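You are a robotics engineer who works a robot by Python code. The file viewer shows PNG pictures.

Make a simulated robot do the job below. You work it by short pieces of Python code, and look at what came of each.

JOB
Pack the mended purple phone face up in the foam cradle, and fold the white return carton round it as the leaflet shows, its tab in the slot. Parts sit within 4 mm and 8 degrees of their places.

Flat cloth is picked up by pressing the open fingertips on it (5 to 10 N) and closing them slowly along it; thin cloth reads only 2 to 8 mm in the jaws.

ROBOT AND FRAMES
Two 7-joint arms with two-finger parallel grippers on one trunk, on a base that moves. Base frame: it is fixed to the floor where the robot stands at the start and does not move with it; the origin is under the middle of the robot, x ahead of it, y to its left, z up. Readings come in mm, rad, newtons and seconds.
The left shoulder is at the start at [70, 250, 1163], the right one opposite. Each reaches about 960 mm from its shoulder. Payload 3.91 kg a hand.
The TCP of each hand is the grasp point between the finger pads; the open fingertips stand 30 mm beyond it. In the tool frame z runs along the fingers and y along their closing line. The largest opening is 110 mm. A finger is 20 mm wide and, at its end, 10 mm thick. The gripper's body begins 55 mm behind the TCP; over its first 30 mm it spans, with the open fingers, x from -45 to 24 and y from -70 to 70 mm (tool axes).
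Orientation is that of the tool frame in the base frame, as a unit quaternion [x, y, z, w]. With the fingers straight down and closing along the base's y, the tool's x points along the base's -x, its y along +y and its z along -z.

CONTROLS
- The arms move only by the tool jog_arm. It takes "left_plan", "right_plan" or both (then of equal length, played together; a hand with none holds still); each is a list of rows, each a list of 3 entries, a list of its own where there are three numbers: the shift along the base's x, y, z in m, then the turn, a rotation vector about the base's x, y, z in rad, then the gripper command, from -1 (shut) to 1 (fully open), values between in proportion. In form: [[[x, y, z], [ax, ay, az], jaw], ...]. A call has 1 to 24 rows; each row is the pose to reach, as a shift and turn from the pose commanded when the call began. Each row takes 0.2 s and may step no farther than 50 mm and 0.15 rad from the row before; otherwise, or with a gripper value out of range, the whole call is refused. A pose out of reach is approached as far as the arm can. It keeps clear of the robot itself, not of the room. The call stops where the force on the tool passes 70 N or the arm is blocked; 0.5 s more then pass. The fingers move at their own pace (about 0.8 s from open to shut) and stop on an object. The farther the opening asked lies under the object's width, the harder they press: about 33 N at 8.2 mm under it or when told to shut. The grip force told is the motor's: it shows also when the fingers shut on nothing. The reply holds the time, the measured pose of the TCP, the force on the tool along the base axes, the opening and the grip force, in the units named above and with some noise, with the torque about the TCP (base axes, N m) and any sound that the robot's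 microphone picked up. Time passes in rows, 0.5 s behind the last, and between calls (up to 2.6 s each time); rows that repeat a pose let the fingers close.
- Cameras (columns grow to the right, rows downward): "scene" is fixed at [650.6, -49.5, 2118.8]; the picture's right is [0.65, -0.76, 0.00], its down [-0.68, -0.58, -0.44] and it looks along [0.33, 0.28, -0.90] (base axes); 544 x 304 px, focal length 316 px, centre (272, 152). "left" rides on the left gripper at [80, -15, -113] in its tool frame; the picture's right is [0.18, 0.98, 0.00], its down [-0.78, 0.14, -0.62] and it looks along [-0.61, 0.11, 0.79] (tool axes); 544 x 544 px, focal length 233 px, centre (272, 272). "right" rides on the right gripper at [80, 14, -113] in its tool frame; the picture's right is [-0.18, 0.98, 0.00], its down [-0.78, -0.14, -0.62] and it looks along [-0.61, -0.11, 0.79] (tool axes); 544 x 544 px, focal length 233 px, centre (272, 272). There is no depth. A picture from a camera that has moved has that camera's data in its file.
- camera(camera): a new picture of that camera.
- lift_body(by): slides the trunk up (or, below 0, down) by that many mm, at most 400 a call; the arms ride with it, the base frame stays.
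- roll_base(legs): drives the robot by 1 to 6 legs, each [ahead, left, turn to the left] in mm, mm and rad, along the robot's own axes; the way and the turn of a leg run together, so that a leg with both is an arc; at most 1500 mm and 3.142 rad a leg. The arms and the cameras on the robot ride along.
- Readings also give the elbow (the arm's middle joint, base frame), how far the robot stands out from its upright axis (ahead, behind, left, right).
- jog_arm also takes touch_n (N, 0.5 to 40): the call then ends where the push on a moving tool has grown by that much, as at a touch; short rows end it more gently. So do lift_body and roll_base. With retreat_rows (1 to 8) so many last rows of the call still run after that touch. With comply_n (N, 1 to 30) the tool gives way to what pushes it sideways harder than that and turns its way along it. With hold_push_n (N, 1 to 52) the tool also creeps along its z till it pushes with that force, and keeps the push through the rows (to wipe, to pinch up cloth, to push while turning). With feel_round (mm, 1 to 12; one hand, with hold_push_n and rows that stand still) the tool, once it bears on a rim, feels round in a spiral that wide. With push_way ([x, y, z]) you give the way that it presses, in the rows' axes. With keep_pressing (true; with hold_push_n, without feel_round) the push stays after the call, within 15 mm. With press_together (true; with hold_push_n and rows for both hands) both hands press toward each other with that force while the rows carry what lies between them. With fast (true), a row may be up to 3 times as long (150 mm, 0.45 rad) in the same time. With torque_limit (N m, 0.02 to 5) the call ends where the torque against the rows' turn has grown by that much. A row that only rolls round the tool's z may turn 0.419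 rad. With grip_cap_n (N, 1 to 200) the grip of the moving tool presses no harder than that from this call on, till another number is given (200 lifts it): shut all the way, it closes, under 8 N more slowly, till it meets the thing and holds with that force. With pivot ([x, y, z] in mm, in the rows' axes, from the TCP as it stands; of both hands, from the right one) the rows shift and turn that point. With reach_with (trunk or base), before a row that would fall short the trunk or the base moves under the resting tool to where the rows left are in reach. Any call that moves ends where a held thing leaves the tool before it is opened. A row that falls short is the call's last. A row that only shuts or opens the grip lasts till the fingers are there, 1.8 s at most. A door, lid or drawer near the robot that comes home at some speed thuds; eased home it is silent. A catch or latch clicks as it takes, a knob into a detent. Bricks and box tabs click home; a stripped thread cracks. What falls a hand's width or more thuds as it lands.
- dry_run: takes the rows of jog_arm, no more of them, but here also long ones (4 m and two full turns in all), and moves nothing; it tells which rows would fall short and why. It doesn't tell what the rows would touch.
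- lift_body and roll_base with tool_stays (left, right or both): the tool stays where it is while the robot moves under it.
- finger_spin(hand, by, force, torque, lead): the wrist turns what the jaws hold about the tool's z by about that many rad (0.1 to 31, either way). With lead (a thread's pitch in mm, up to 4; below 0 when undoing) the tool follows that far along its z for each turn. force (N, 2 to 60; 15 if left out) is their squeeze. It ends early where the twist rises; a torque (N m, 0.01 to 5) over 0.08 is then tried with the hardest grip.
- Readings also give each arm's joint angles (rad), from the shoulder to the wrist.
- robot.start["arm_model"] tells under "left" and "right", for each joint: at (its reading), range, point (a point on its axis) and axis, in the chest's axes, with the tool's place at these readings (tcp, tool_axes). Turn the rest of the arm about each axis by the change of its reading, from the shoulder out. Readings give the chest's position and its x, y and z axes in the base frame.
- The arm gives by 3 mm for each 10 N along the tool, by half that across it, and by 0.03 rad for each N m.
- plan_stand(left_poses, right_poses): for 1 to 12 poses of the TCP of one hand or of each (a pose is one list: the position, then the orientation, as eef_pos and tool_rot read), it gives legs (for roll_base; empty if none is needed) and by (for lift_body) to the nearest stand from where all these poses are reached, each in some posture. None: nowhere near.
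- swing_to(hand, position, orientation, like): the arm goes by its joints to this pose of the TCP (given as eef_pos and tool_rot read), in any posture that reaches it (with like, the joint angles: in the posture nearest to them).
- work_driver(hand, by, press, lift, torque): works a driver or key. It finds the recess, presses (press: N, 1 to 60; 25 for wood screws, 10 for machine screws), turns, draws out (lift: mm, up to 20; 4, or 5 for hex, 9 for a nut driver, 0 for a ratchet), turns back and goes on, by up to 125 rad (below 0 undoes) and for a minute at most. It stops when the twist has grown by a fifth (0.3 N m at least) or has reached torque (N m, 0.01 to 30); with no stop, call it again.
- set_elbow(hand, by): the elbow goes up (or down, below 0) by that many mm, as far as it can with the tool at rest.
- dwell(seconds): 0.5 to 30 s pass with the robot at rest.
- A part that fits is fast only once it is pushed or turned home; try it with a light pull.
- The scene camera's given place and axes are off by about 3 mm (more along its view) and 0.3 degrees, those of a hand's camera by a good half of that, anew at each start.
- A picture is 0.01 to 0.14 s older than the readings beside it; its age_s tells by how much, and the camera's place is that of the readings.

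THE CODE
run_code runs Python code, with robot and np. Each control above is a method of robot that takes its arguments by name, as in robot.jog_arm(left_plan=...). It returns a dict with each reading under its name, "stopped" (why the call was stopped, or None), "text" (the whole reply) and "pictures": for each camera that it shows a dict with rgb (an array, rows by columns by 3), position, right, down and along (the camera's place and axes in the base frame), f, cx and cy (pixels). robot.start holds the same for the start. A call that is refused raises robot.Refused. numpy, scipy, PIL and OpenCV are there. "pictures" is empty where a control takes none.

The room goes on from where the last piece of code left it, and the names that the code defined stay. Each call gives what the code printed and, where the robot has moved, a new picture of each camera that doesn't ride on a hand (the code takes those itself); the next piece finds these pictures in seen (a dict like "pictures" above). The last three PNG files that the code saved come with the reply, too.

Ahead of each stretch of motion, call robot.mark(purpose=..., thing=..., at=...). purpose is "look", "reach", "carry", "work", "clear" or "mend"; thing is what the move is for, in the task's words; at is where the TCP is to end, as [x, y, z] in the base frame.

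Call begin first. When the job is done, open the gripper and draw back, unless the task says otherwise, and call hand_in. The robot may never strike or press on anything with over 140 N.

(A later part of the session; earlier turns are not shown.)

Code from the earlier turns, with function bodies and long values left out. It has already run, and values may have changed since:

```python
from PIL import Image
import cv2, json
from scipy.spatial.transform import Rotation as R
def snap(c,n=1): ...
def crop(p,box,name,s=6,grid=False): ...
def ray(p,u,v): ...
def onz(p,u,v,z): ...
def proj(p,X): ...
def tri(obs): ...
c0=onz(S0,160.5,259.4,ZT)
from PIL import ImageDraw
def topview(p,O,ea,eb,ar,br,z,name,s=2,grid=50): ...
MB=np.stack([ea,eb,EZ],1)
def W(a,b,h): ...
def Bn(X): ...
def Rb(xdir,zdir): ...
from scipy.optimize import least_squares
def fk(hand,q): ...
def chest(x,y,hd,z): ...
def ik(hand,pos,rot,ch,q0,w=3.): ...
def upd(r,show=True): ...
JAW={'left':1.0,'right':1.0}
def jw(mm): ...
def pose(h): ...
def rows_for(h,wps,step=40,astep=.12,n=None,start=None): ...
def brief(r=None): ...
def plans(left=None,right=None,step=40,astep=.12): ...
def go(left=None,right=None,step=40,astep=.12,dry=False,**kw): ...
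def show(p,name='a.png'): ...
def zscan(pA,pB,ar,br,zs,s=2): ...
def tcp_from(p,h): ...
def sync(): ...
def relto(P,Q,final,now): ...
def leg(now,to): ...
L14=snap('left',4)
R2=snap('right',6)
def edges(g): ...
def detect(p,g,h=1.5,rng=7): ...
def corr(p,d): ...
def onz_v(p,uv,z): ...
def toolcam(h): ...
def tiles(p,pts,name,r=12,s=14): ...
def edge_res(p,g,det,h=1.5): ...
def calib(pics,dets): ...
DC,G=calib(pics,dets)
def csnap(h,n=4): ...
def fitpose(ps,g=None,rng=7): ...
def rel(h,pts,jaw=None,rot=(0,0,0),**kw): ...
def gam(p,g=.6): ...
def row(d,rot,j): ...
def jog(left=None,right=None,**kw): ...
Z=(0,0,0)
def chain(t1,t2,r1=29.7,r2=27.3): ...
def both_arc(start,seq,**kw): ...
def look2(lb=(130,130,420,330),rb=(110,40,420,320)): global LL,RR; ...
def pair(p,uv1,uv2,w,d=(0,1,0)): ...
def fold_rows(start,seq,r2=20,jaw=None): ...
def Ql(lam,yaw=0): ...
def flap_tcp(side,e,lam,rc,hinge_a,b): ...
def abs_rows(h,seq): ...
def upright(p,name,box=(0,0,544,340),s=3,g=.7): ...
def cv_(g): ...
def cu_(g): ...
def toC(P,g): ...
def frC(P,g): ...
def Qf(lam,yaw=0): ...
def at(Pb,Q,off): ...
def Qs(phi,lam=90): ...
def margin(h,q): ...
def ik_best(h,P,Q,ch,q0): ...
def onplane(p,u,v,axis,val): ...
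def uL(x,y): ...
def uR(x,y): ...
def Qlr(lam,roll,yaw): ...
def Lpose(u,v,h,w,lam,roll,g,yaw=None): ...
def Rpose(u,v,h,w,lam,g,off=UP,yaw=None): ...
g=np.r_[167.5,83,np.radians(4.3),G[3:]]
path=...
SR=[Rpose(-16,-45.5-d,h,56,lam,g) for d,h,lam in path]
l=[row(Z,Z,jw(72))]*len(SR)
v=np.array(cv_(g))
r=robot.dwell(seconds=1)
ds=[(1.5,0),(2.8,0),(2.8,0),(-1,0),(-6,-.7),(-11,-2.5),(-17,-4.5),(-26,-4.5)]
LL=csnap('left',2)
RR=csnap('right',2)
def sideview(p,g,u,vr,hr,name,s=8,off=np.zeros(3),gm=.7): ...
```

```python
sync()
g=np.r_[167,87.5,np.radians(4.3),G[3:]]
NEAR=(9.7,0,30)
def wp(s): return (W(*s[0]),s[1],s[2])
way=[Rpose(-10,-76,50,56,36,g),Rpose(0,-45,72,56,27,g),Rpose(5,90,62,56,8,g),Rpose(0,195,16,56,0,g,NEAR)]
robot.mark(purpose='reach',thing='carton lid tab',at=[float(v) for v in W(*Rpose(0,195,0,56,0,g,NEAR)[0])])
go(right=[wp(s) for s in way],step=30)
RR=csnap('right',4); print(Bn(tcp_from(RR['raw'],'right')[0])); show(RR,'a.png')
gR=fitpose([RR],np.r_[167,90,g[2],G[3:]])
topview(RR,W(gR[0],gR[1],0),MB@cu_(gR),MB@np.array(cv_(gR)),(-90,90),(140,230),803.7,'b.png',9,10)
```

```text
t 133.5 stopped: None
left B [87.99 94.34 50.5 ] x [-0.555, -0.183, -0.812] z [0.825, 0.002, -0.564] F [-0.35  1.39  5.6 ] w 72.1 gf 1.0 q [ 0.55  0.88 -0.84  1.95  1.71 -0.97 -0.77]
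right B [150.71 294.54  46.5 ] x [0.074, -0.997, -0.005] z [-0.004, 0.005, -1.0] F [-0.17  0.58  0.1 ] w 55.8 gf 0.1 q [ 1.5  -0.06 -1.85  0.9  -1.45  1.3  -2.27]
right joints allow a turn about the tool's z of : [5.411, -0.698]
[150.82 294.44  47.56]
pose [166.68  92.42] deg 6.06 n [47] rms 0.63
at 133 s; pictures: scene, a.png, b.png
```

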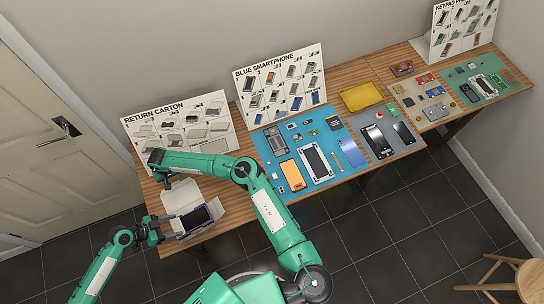

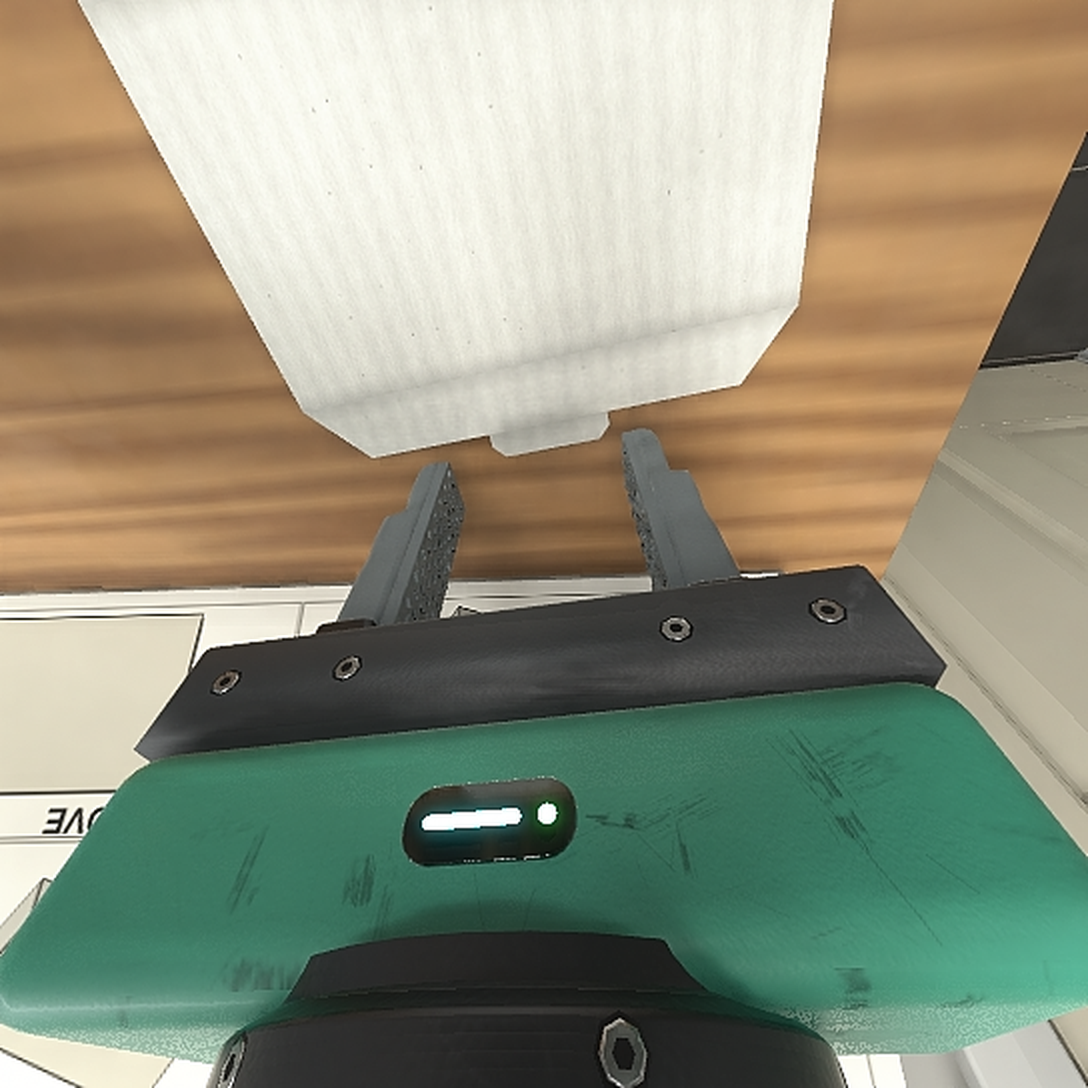

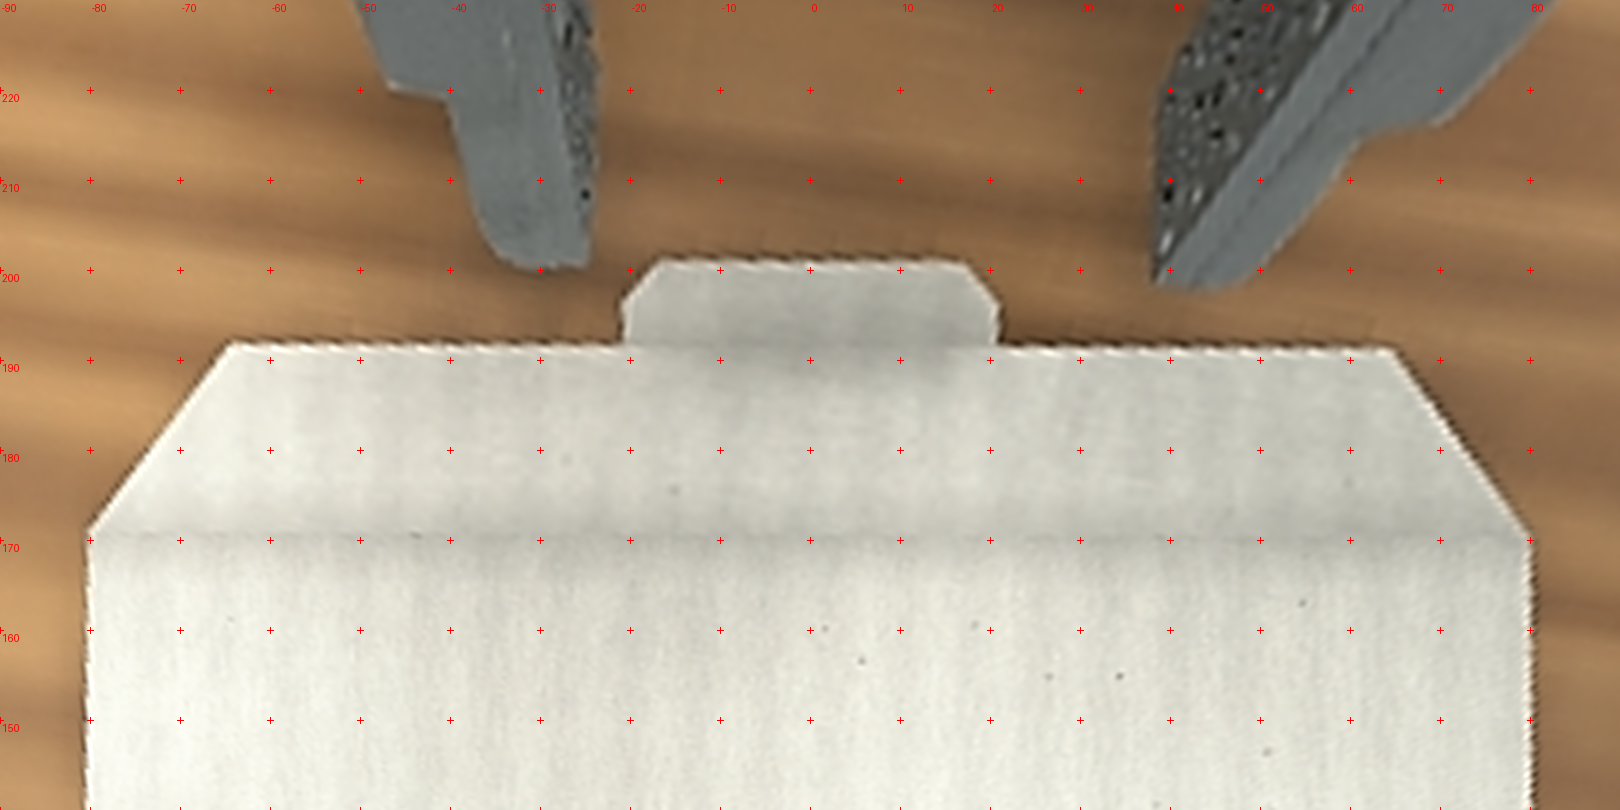

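```python
def fitpose(ps,g=None,rng=7,h=1.6):
    g=G.copy() if g is None else g.copy(); ds=[detect(p,g,h=h,rng=rng) for p in ps]
    def f(x):
        gg=g.copy();gg[:3]=x
        return np.concatenate([edge_res(p,gg,d,h) for p,d in zip(ps,ds) if len(d)])
    s=least_squares(f,g[:3],loss='soft_l1',f_scale=.5,x_scale=[1,1,.01])
    print('pose',s.x[:2],'deg',round(np.degrees(s.x[2]),2),'n',[len(d) for d in ds],'rms',round(s.fun.std(),2)); g[:3]=s.x; return g
gR=fitpose([RR],gR,h=2.7)
sync(); RO=np.zeros(3)
SR=[Rpose(0,195.5,h,52,0,gR,NEAR) for h in (13,8,4.5,3)]
jog(None,abs_rows('right',SR))
RR=csnap('right',3); p,q=tcp_from(RR['raw'],'right'); g2=fitpose([RR],gR,h=2.7); print(toC(Bn(p+q.apply(NEAR)),g2))
topview(RR,W(g2[0],g2[1],0),MB@cu_(g2),MB@np.array(cv_(g2)),(-90,90),(160,230),802.7,'b.png',9,10)
```

```text
pose [165.73  91.86] deg 5.67 n [45] rms 0.25
t 134.6 stopped: None
left B [87.99 94.34 50.5 ] x [-0.555, -0.183, -0.812] z [0.825, 0.002, -0.564] F [-0.34  2.51  4.9 ] w 72.1 gf 1.3 q [ 0.55  0.88 -0.84  1.95  1.71 -0.97 -0.77]
right B [144.82 295.44  31.  ] x [0.1, -0.995, -0.003] z [-0.001, 0.003, -1.0] F [-0.44  0.67 -0.1 ] w 51.8 gf 0.1 q [ 1.48 -0.09 -1.86  0.85 -1.46  1.29 -2.32]
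right joints allow a turn about the tool's z of : [5.411, -0.524]
pose [164.87  91.57] deg 5.75 n [40] rms 0.12
[  0.04 196.02   2.71]
at 135 s; pictures: scene, b.png
```

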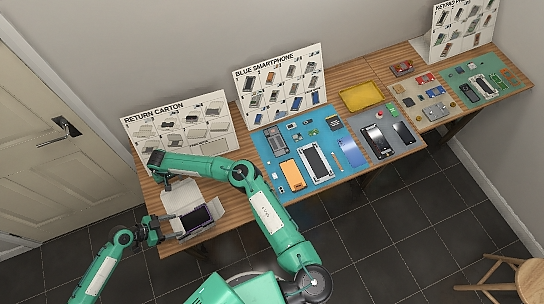

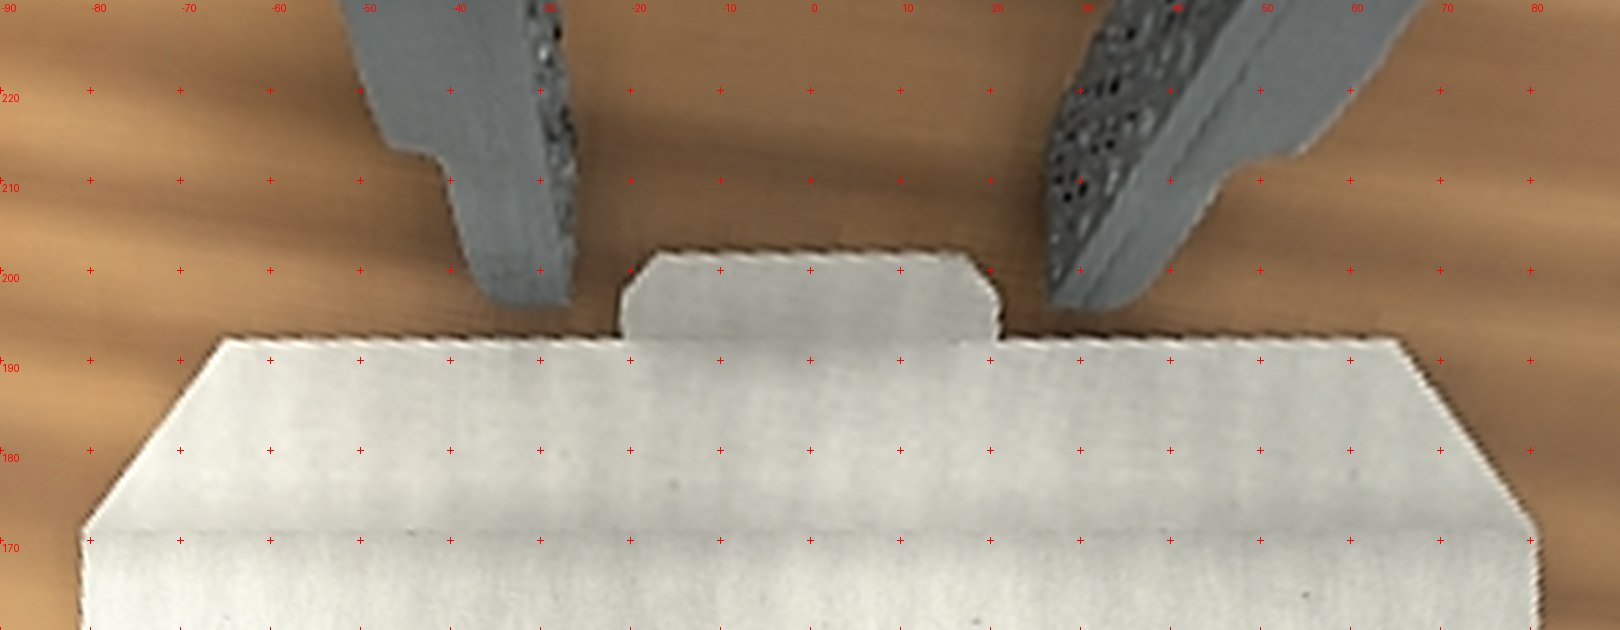

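```python
gR=g2; v=np.array(cv_(gR)); u=cu_(gR)
jog(None,[row(-v*2.2+[0,0,-.5],Z,jw(52)),row(-v*2.2+[0,0,-1.6],Z,jw(52)),row(-v*2.2+[0,0,-1.9],Z,jw(52)),row(-v*2.2+[0,0,-1.9],Z,jw(38)),row(-v*2.2+[0,0,-1.9],Z,jw(38))])
RR=csnap('right',2); p,q=tcp_from(RR['raw'],'right'); g2=fitpose([RR],gR,h=2.7); print(toC(Bn(p+q.apply(NEAR)),g2))
topview(RR,W(g2[0],g2[1],0),MB@cu_(g2),MB@np.array(cv_(g2)),(-90,90),(160,230),802.7,'b.png',9,10)
```

```text
t 136.1 stopped: None
left B [87.94 94.2  50.4 ] x [-0.555, -0.183, -0.812] z [0.825, 0.002, -0.564] F [-0.07  2.19  4.7 ] w 72.1 gf 1.8 q [ 0.55  0.88 -0.84  1.95  1.71 -0.97 -0.77]
right B [143.77 293.26  29.3 ] x [0.1, -0.995, 0.0] z [0.0, 0.0, -1.0] F [-0.81 -0.84  2.6 ] w 41.2 gf 10.6 q [ 1.48 -0.09 -1.86  0.86 -1.46  1.29 -2.31]
left_mean force : [1.25, 2.44, 5.02]
right_mean force : [-0.88, 0.17, 3.03]
right joints allow a turn about the tool's z of : [5.411, -0.524]
pose [165.5   91.99] deg 5.85 n [43] rms 0.26
[  0.09 193.87   2.25]
at 136 s; pictures: scene, b.png
```

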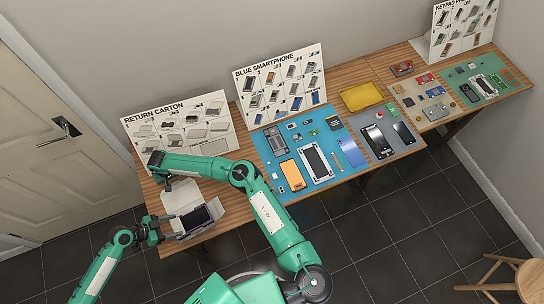

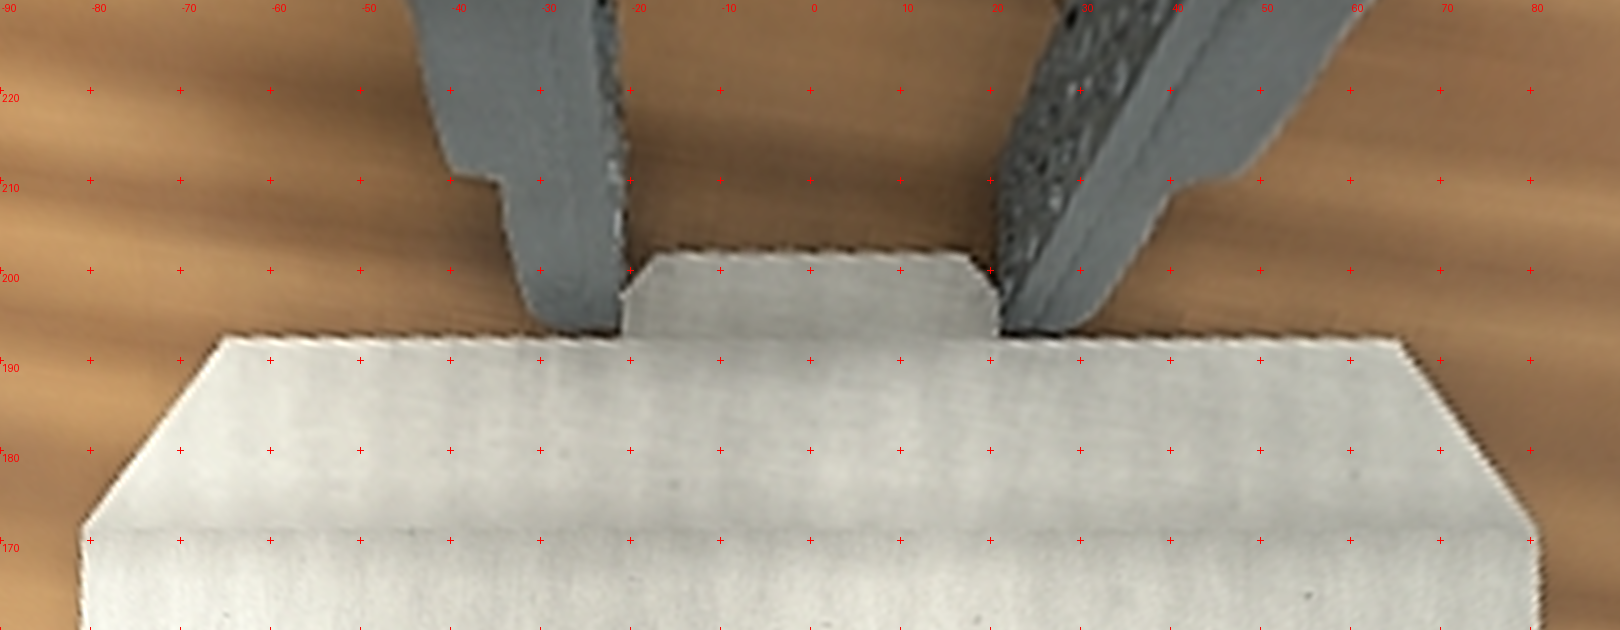

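```python
sync(); PIN=(6.5,0,29.3)
p,q=pose('right'); P0=toC(Bn(p+q.apply(PIN)),gR); print(P0)
def lidpt(t1,t2,r=120): return chain(t1,t2,31.5,r)
seq=[(.8,0),(2,.8),(4,2),(7,4),(10.5,6),(14.5,8.5),(18.5,11),(22.5,13.5),(26.5,16),(30.5,18),(34.5,20),(38.5,22),(42,23.5),(44,24.5),(45,25)]
SR=[]
for t1,t2 in seq:
    d=lidpt(t1,t2)-lidpt(0,0); SR.append(Rpose(P0[0],P0[1]+d[0],P0[2]+d[1]+.8,38,(t1+t2)*30/70,gR,PIN))
robot.mark(purpose='work',thing='carton lid',at=[float(x) for x in W(*SR[-1][0])])
jog(None,abs_rows('right',SR))
RR=csnap('right',2); upright(RR,'b.png',(20,0,540,330),3)
LL=csnap('left',2); upright(LL,'a.png',(0,0,544,544),2)
```

```text
[  0.42 197.43   2.96]
t 139.6 stopped: None
left B [88.16 93.08 49.3 ] x [-0.554, -0.185, -0.812] z [0.826, -0.002, -0.564] F [-0.36  0.05  5.6 ] w 72.3 gf 0.7 q [ 0.55  0.88 -0.84  1.95  1.72 -0.97 -0.77]
right B [156.17 189.76 165.5 ] x [0.089, -0.859, -0.504] z [-0.048, 0.502, -0.864] F [0.25 2.68 3.3 ] w 41.0 gf 10.6 q [ 1.85  0.14 -1.96  1.76 -1.93  1.16 -1.51]
right joints allow a turn about the tool's z of : [5.236, -1.571]
at 140 s; pictures: scene, b.png, a.png
```

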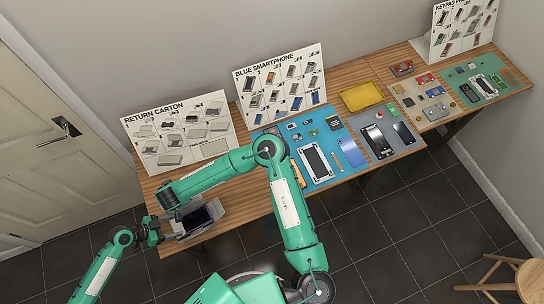

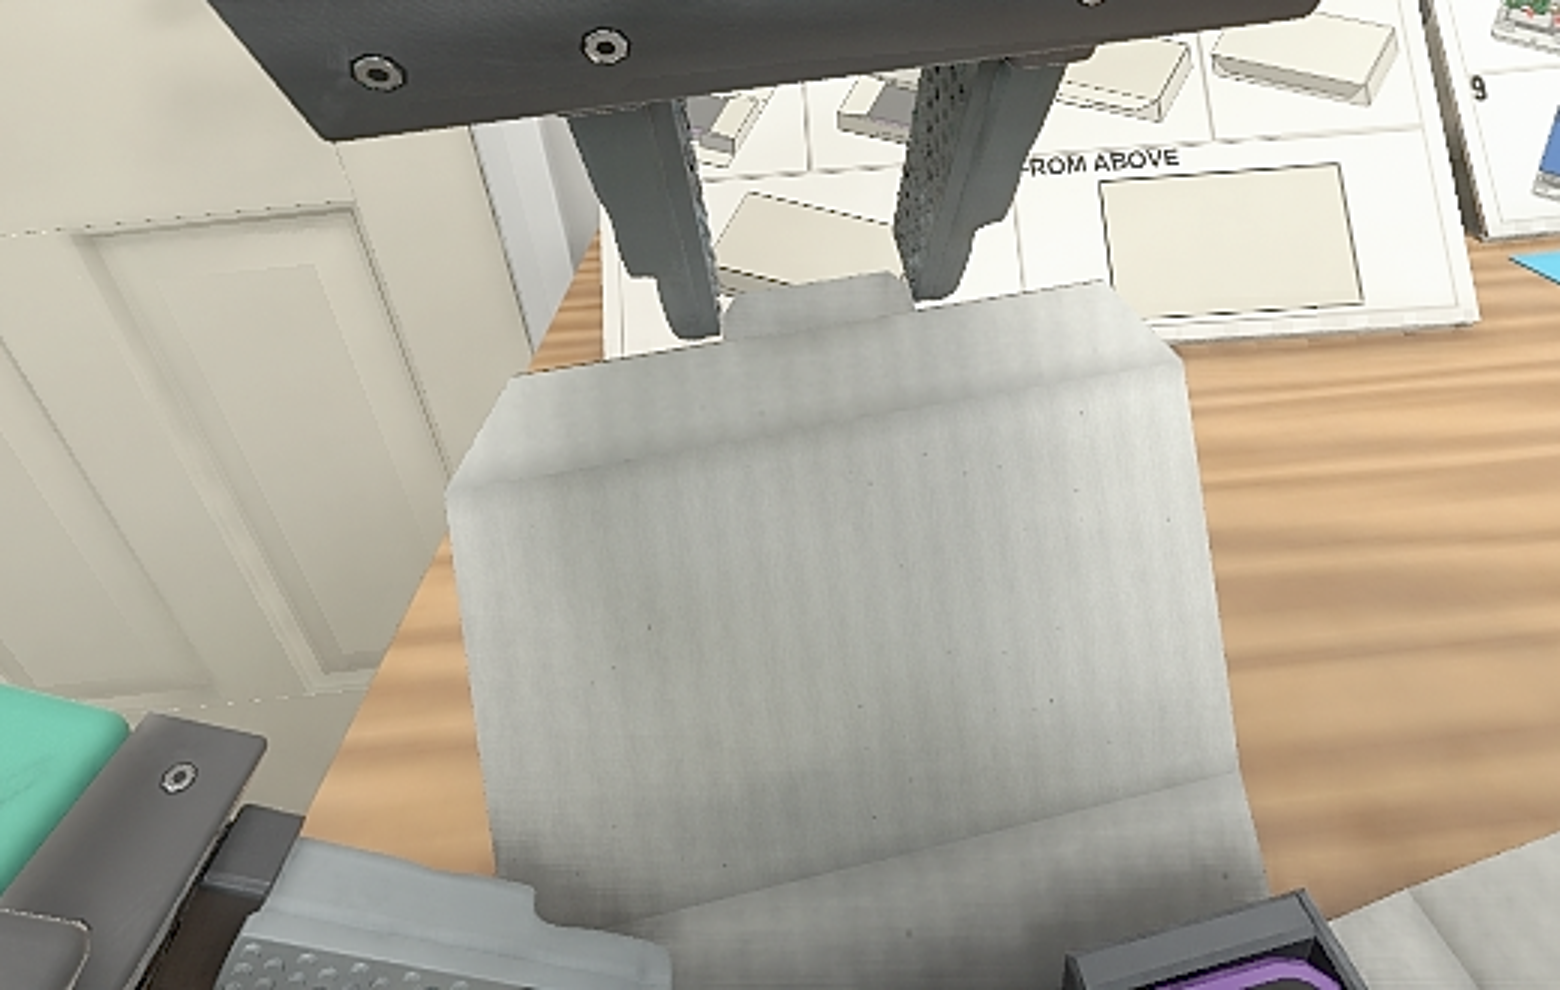

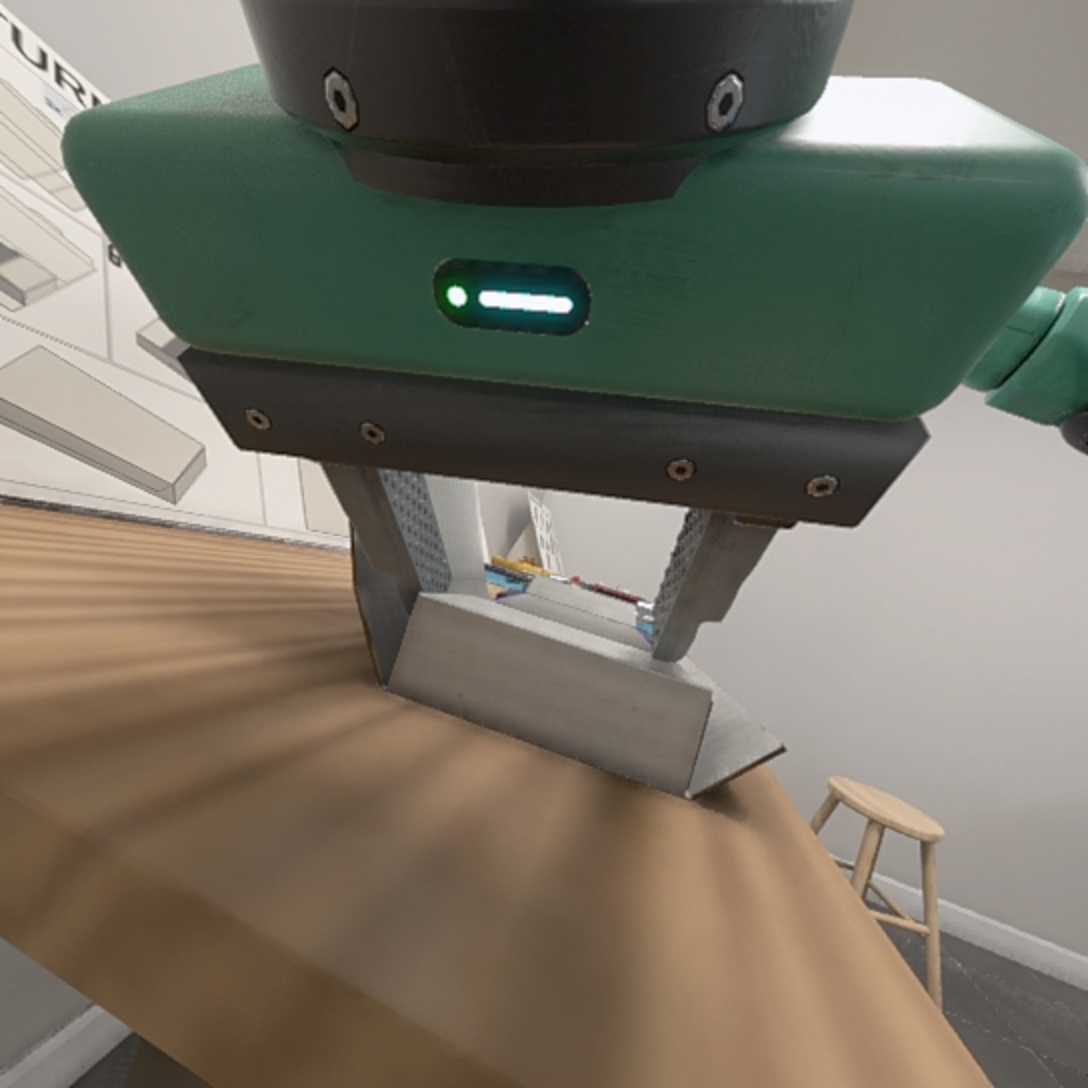

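```python
sync(); brief()
pL=csnap('left',6); pR=csnap('right',6); pS=snap('scene',6)
show(gam(pL,.7),'a.png'); show(gam(pR,.7),'b.png'); show(pS,'c.png')
for p in (pL,pR,pS): print(Bn(p['position']), MB.T@np.array(p['along']))
```

```text
t 139.6 stopped: None
left B [89.44 90.87 48.47] x [-0.554, -0.187, -0.811] z [0.826, 0.0, -0.564] F [-0.36  0.05  5.6 ] w 72.3 gf 0.7 q [ 0.55  0.88 -0.84  1.95  1.72 -0.97 -0.77]
right B [155.23 191.41 167.2 ] x [0.086, -0.86, -0.504] z [-0.048, 0.501, -0.864] F [0.25 2.68 3.3 ] w 41.0 gf 10.6 q [ 1.85  0.14 -1.96  1.76 -1.93  1.16 -1.51]
[-45.85  62.43  50.01] [0.97 0.22 0.03]
[151.57  70.08 222.43] [ 0.02  0.93 -0.38]
[ 339.68 -328.11 1318.8 ] [ 0.17  0.4  -0.9 ]
at 140 s; pictures: a.png, b.png, c.png
```

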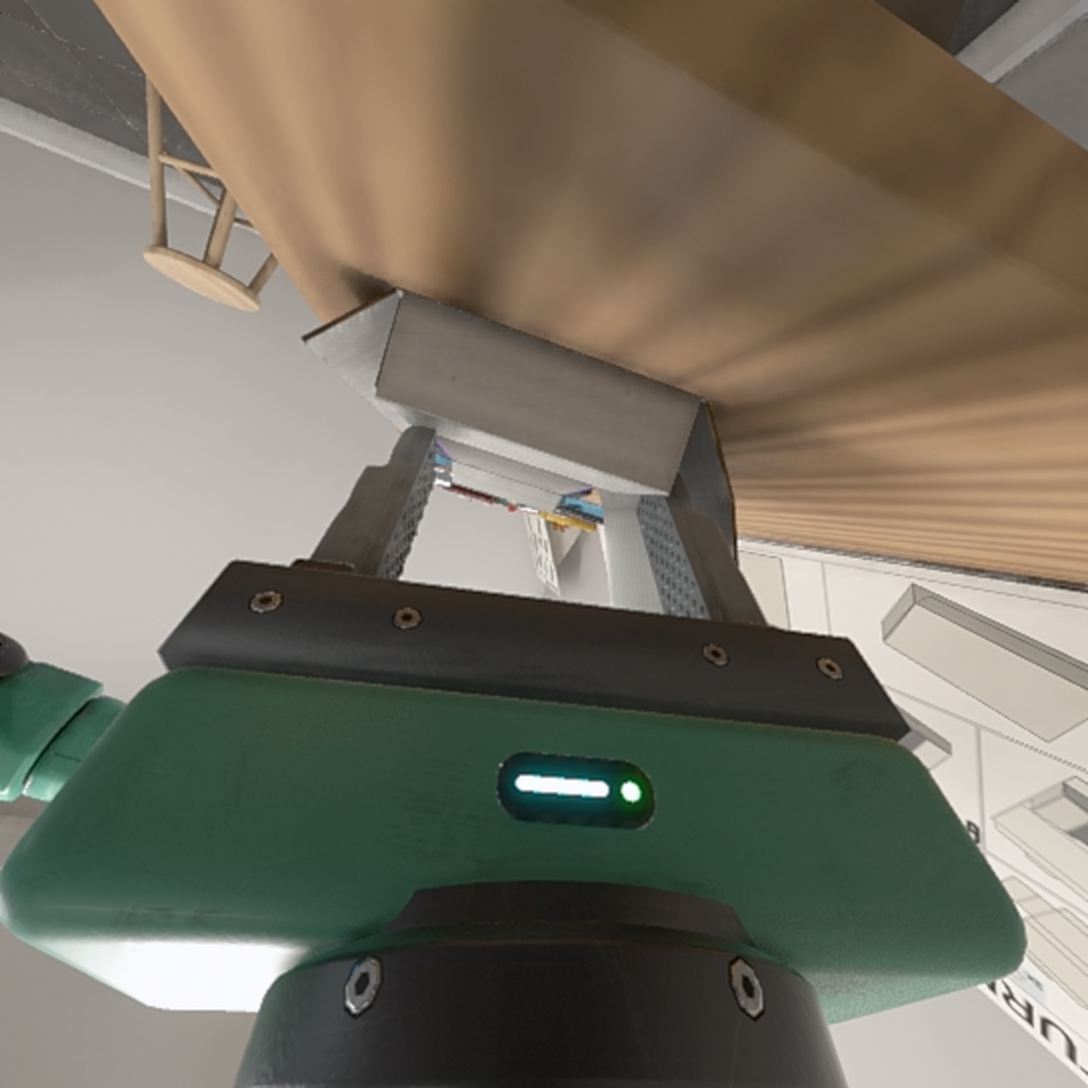

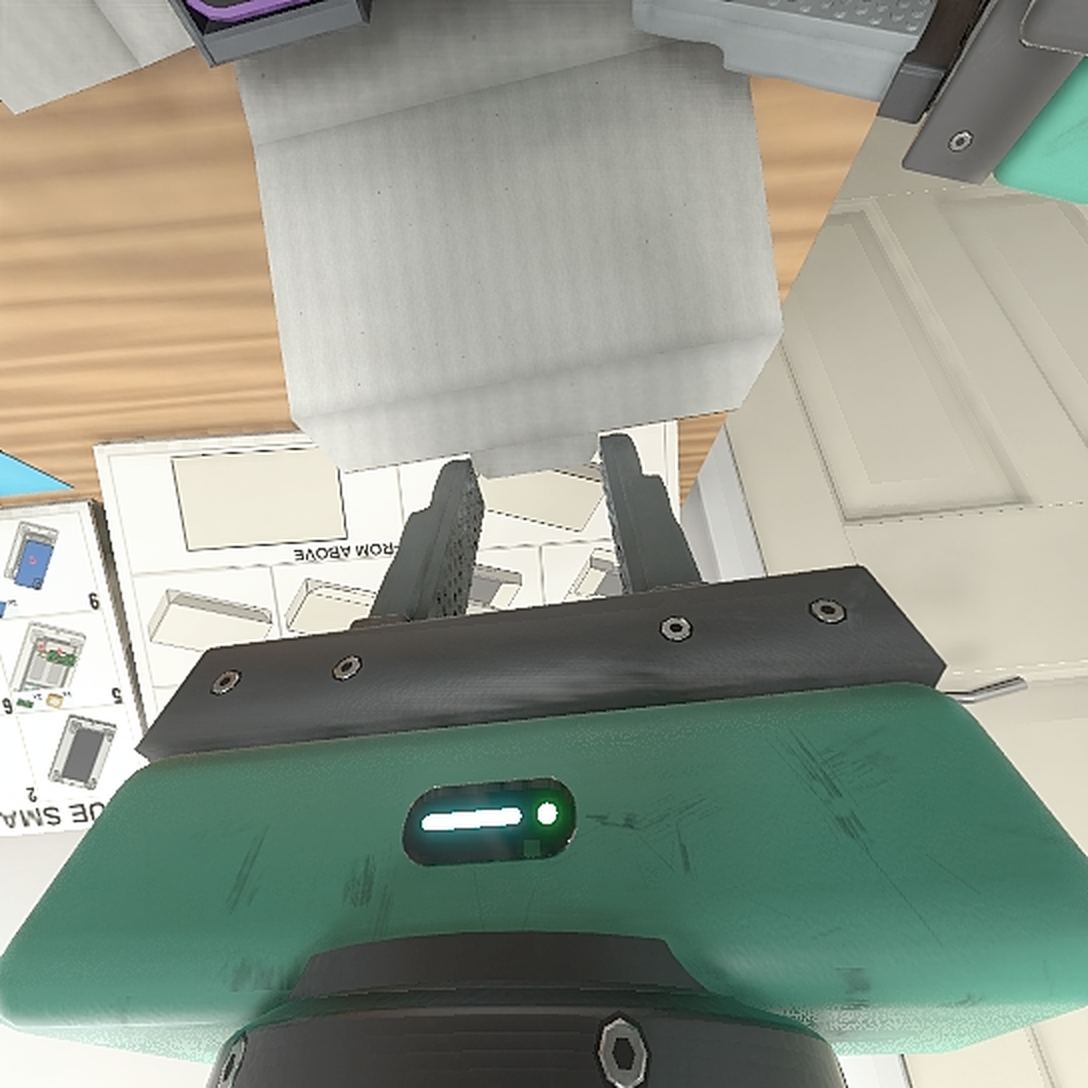

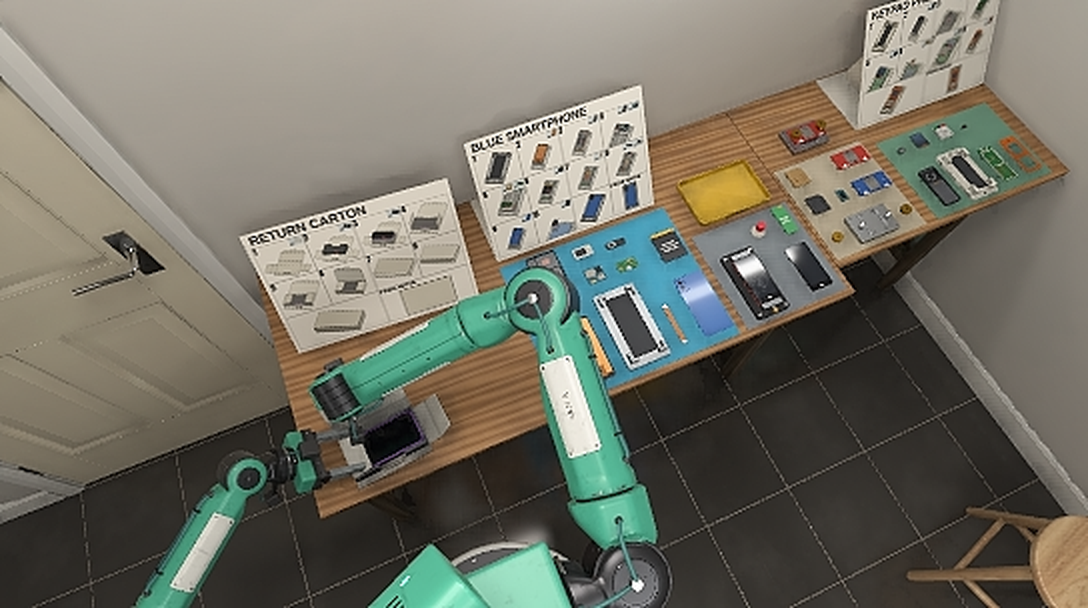

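```python
import glob,os
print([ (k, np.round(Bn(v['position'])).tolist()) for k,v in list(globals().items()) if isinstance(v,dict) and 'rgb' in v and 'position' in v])
print(sorted(glob.glob('*.png'),key=os.path.getmtime), os.getcwd())
crop(gam(pR,.9),(100,0,410,260),'a.png',4,grid=20)
crop(pS,(110,80,260,185),'b.png',8)
```

```text
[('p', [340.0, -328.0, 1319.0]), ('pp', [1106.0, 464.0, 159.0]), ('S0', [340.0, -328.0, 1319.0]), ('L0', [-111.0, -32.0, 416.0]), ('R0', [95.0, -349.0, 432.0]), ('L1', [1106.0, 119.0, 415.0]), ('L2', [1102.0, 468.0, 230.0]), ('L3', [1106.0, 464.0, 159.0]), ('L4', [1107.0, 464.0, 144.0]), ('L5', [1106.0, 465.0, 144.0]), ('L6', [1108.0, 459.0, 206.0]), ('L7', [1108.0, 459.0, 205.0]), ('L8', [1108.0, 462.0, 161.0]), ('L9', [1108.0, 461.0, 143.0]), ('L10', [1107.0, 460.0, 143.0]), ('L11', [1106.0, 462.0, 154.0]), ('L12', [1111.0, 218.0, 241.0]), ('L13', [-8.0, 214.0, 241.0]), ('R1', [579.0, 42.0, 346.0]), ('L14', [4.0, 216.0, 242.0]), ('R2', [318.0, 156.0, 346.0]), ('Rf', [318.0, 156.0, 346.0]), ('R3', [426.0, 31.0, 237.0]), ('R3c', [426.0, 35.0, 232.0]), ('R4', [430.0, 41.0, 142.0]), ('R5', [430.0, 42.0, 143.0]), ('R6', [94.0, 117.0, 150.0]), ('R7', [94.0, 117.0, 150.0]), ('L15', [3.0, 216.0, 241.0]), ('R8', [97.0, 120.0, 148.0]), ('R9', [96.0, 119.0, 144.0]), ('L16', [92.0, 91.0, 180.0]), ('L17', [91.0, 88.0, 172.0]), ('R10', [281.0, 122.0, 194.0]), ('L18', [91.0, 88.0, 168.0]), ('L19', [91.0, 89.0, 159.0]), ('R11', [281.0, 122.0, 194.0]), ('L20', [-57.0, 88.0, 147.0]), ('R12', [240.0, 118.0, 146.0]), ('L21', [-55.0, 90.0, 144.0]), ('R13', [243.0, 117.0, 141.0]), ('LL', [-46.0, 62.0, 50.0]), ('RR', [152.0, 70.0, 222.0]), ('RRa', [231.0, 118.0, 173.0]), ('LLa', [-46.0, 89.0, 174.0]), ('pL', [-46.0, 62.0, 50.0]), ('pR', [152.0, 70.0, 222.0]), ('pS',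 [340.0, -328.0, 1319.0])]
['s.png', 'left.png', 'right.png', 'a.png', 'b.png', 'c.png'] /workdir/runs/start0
at 140 s; pictures: a.png, b.png
```

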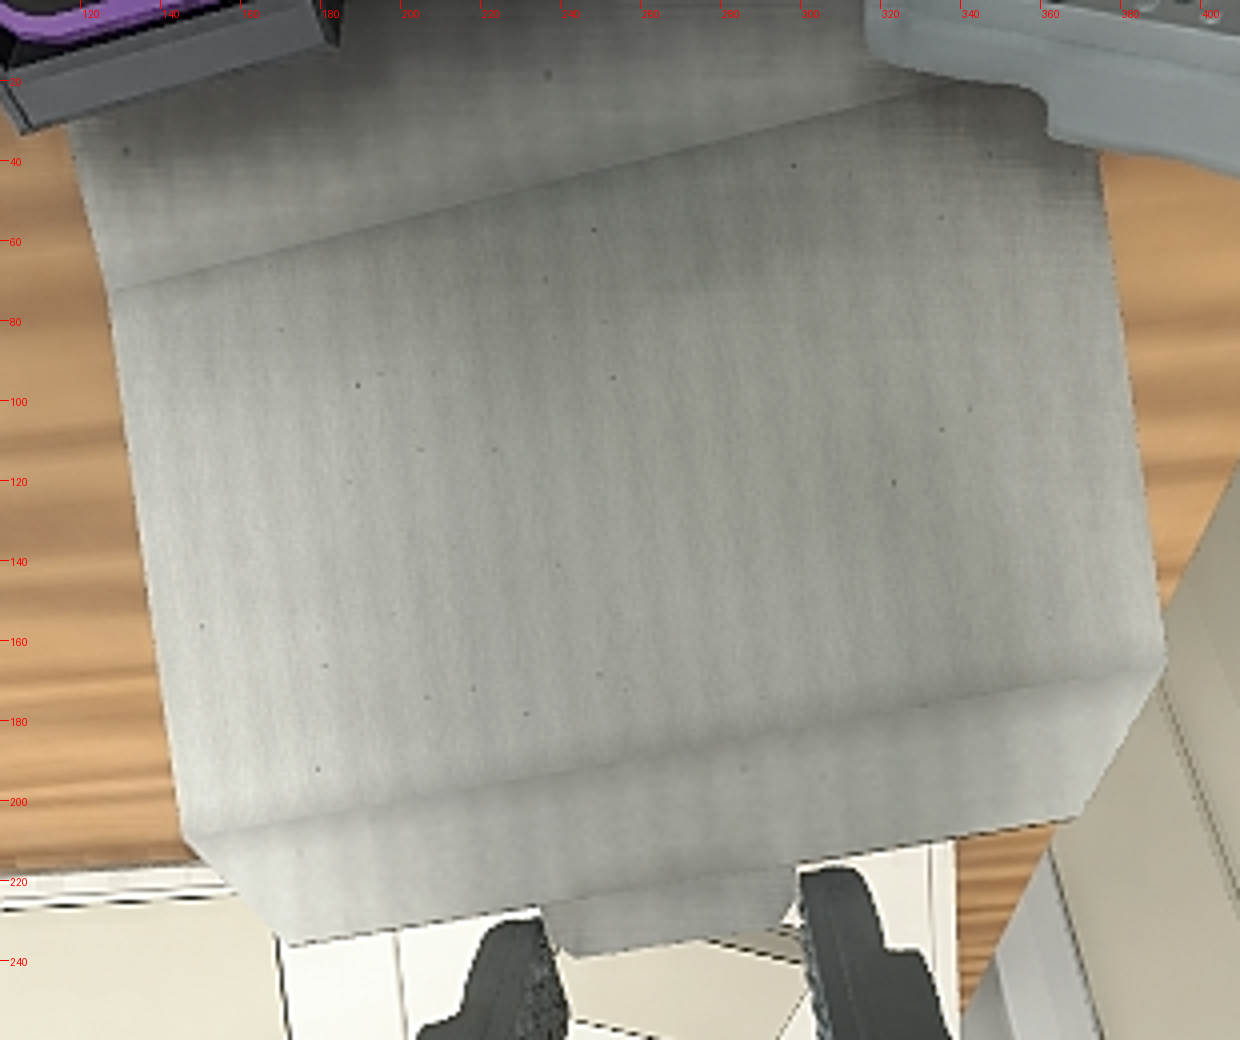

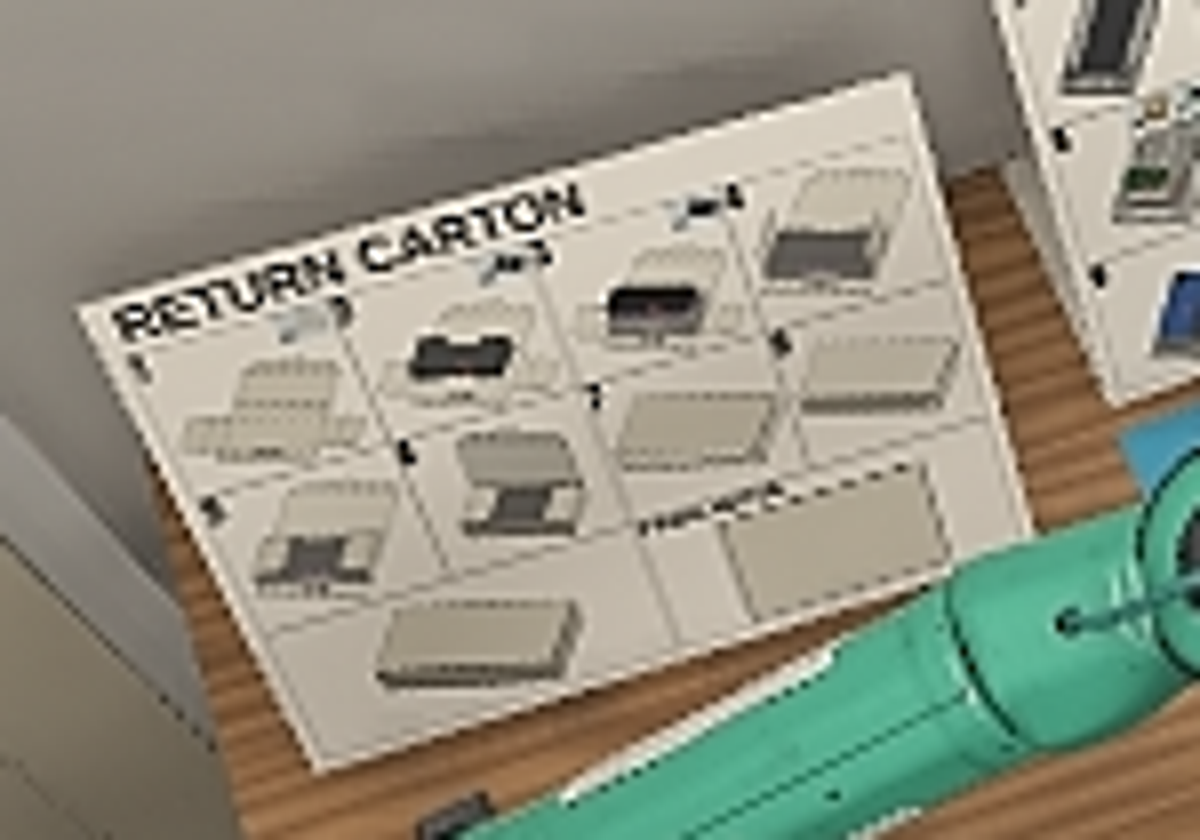

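```python
def leaflet(p,name,s=3):
    A,T=np.meshgrid(35+(np.arange(440*s)+.5)/s, 320-(np.arange(330*s)+.5)/s)
    d=np.array([0,152,260.]); d/=np.linalg.norm(d)
    b0=334+(A-45)/420*30
    P=np.stack([A,b0+T*d[1],T*d[2]],-1).reshape(-1,3)
    uv=proj(p,c0+P@MB.T).reshape(*A.shape,2)-.5
    Image.fromarray(cv2.remap(p['rgb'],uv[...,0].astype(np.float32),uv[...,1].astype(np.float32),cv2.INTER_CUBIC)).save(name)
leaflet(R2,'a.png'); leaflet(L14,'b.png')
cv=lambda x,y:(100+x/4,y/4)
A1=pair(pR,cv(1166,660),cv(186,840),162,cu_(gR)); print('lid/flap crease',A1,toC(A1,gR))
A2=pair(pR,cv(1076,817),cv(289,946),130,cu_(gR)); print('flap/tab crease',A2,toC(A2,gR))
for nm,(x,y),u in [('lidL',(1166,660),-81),('lidR',(186,840),81),('flapL',(1076,817),-65),('flapR',(289,946),65),('wallR',(108,291),81)]:
    o,d=ray(pR,*cv(x,y)); o=toC(Bn(o),gR); d=R.from_rotvec([0,0,-gR[2]]).apply(MB.T@d); print(nm,(o+d*(u-o[0])/d[0]).round(1))
print(g,gR,G)
```

```text
lid/flap crease [155.51 189.73 114.81] [  0.51  98.6  114.81]
flap/tab crease [154.87 197.81 134.34] [  0.68 106.71 134.34]
lidL [-81.   99.4 113.8]
lidR [ 81.   98.1 115.5]
flapL [-65.  108.5 133.2]
flapR [ 65.  105.6 135. ]
wallR [81.  61.8 28.1]
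[167.    87.5    0.08  80.91  43.98 -74.81 149.45  38.21 110.63 171.   192.32] [164.87  91.57   0.1   80.91  43.98 -74.81 149.45  38.21 110.63 171.   192.32] [170.81 102.61  -0.    80.91  43.98 -74.81 149.45  38.21 110.63 171.   192.32]
at 140 s; pictures: a.png, b.png
```

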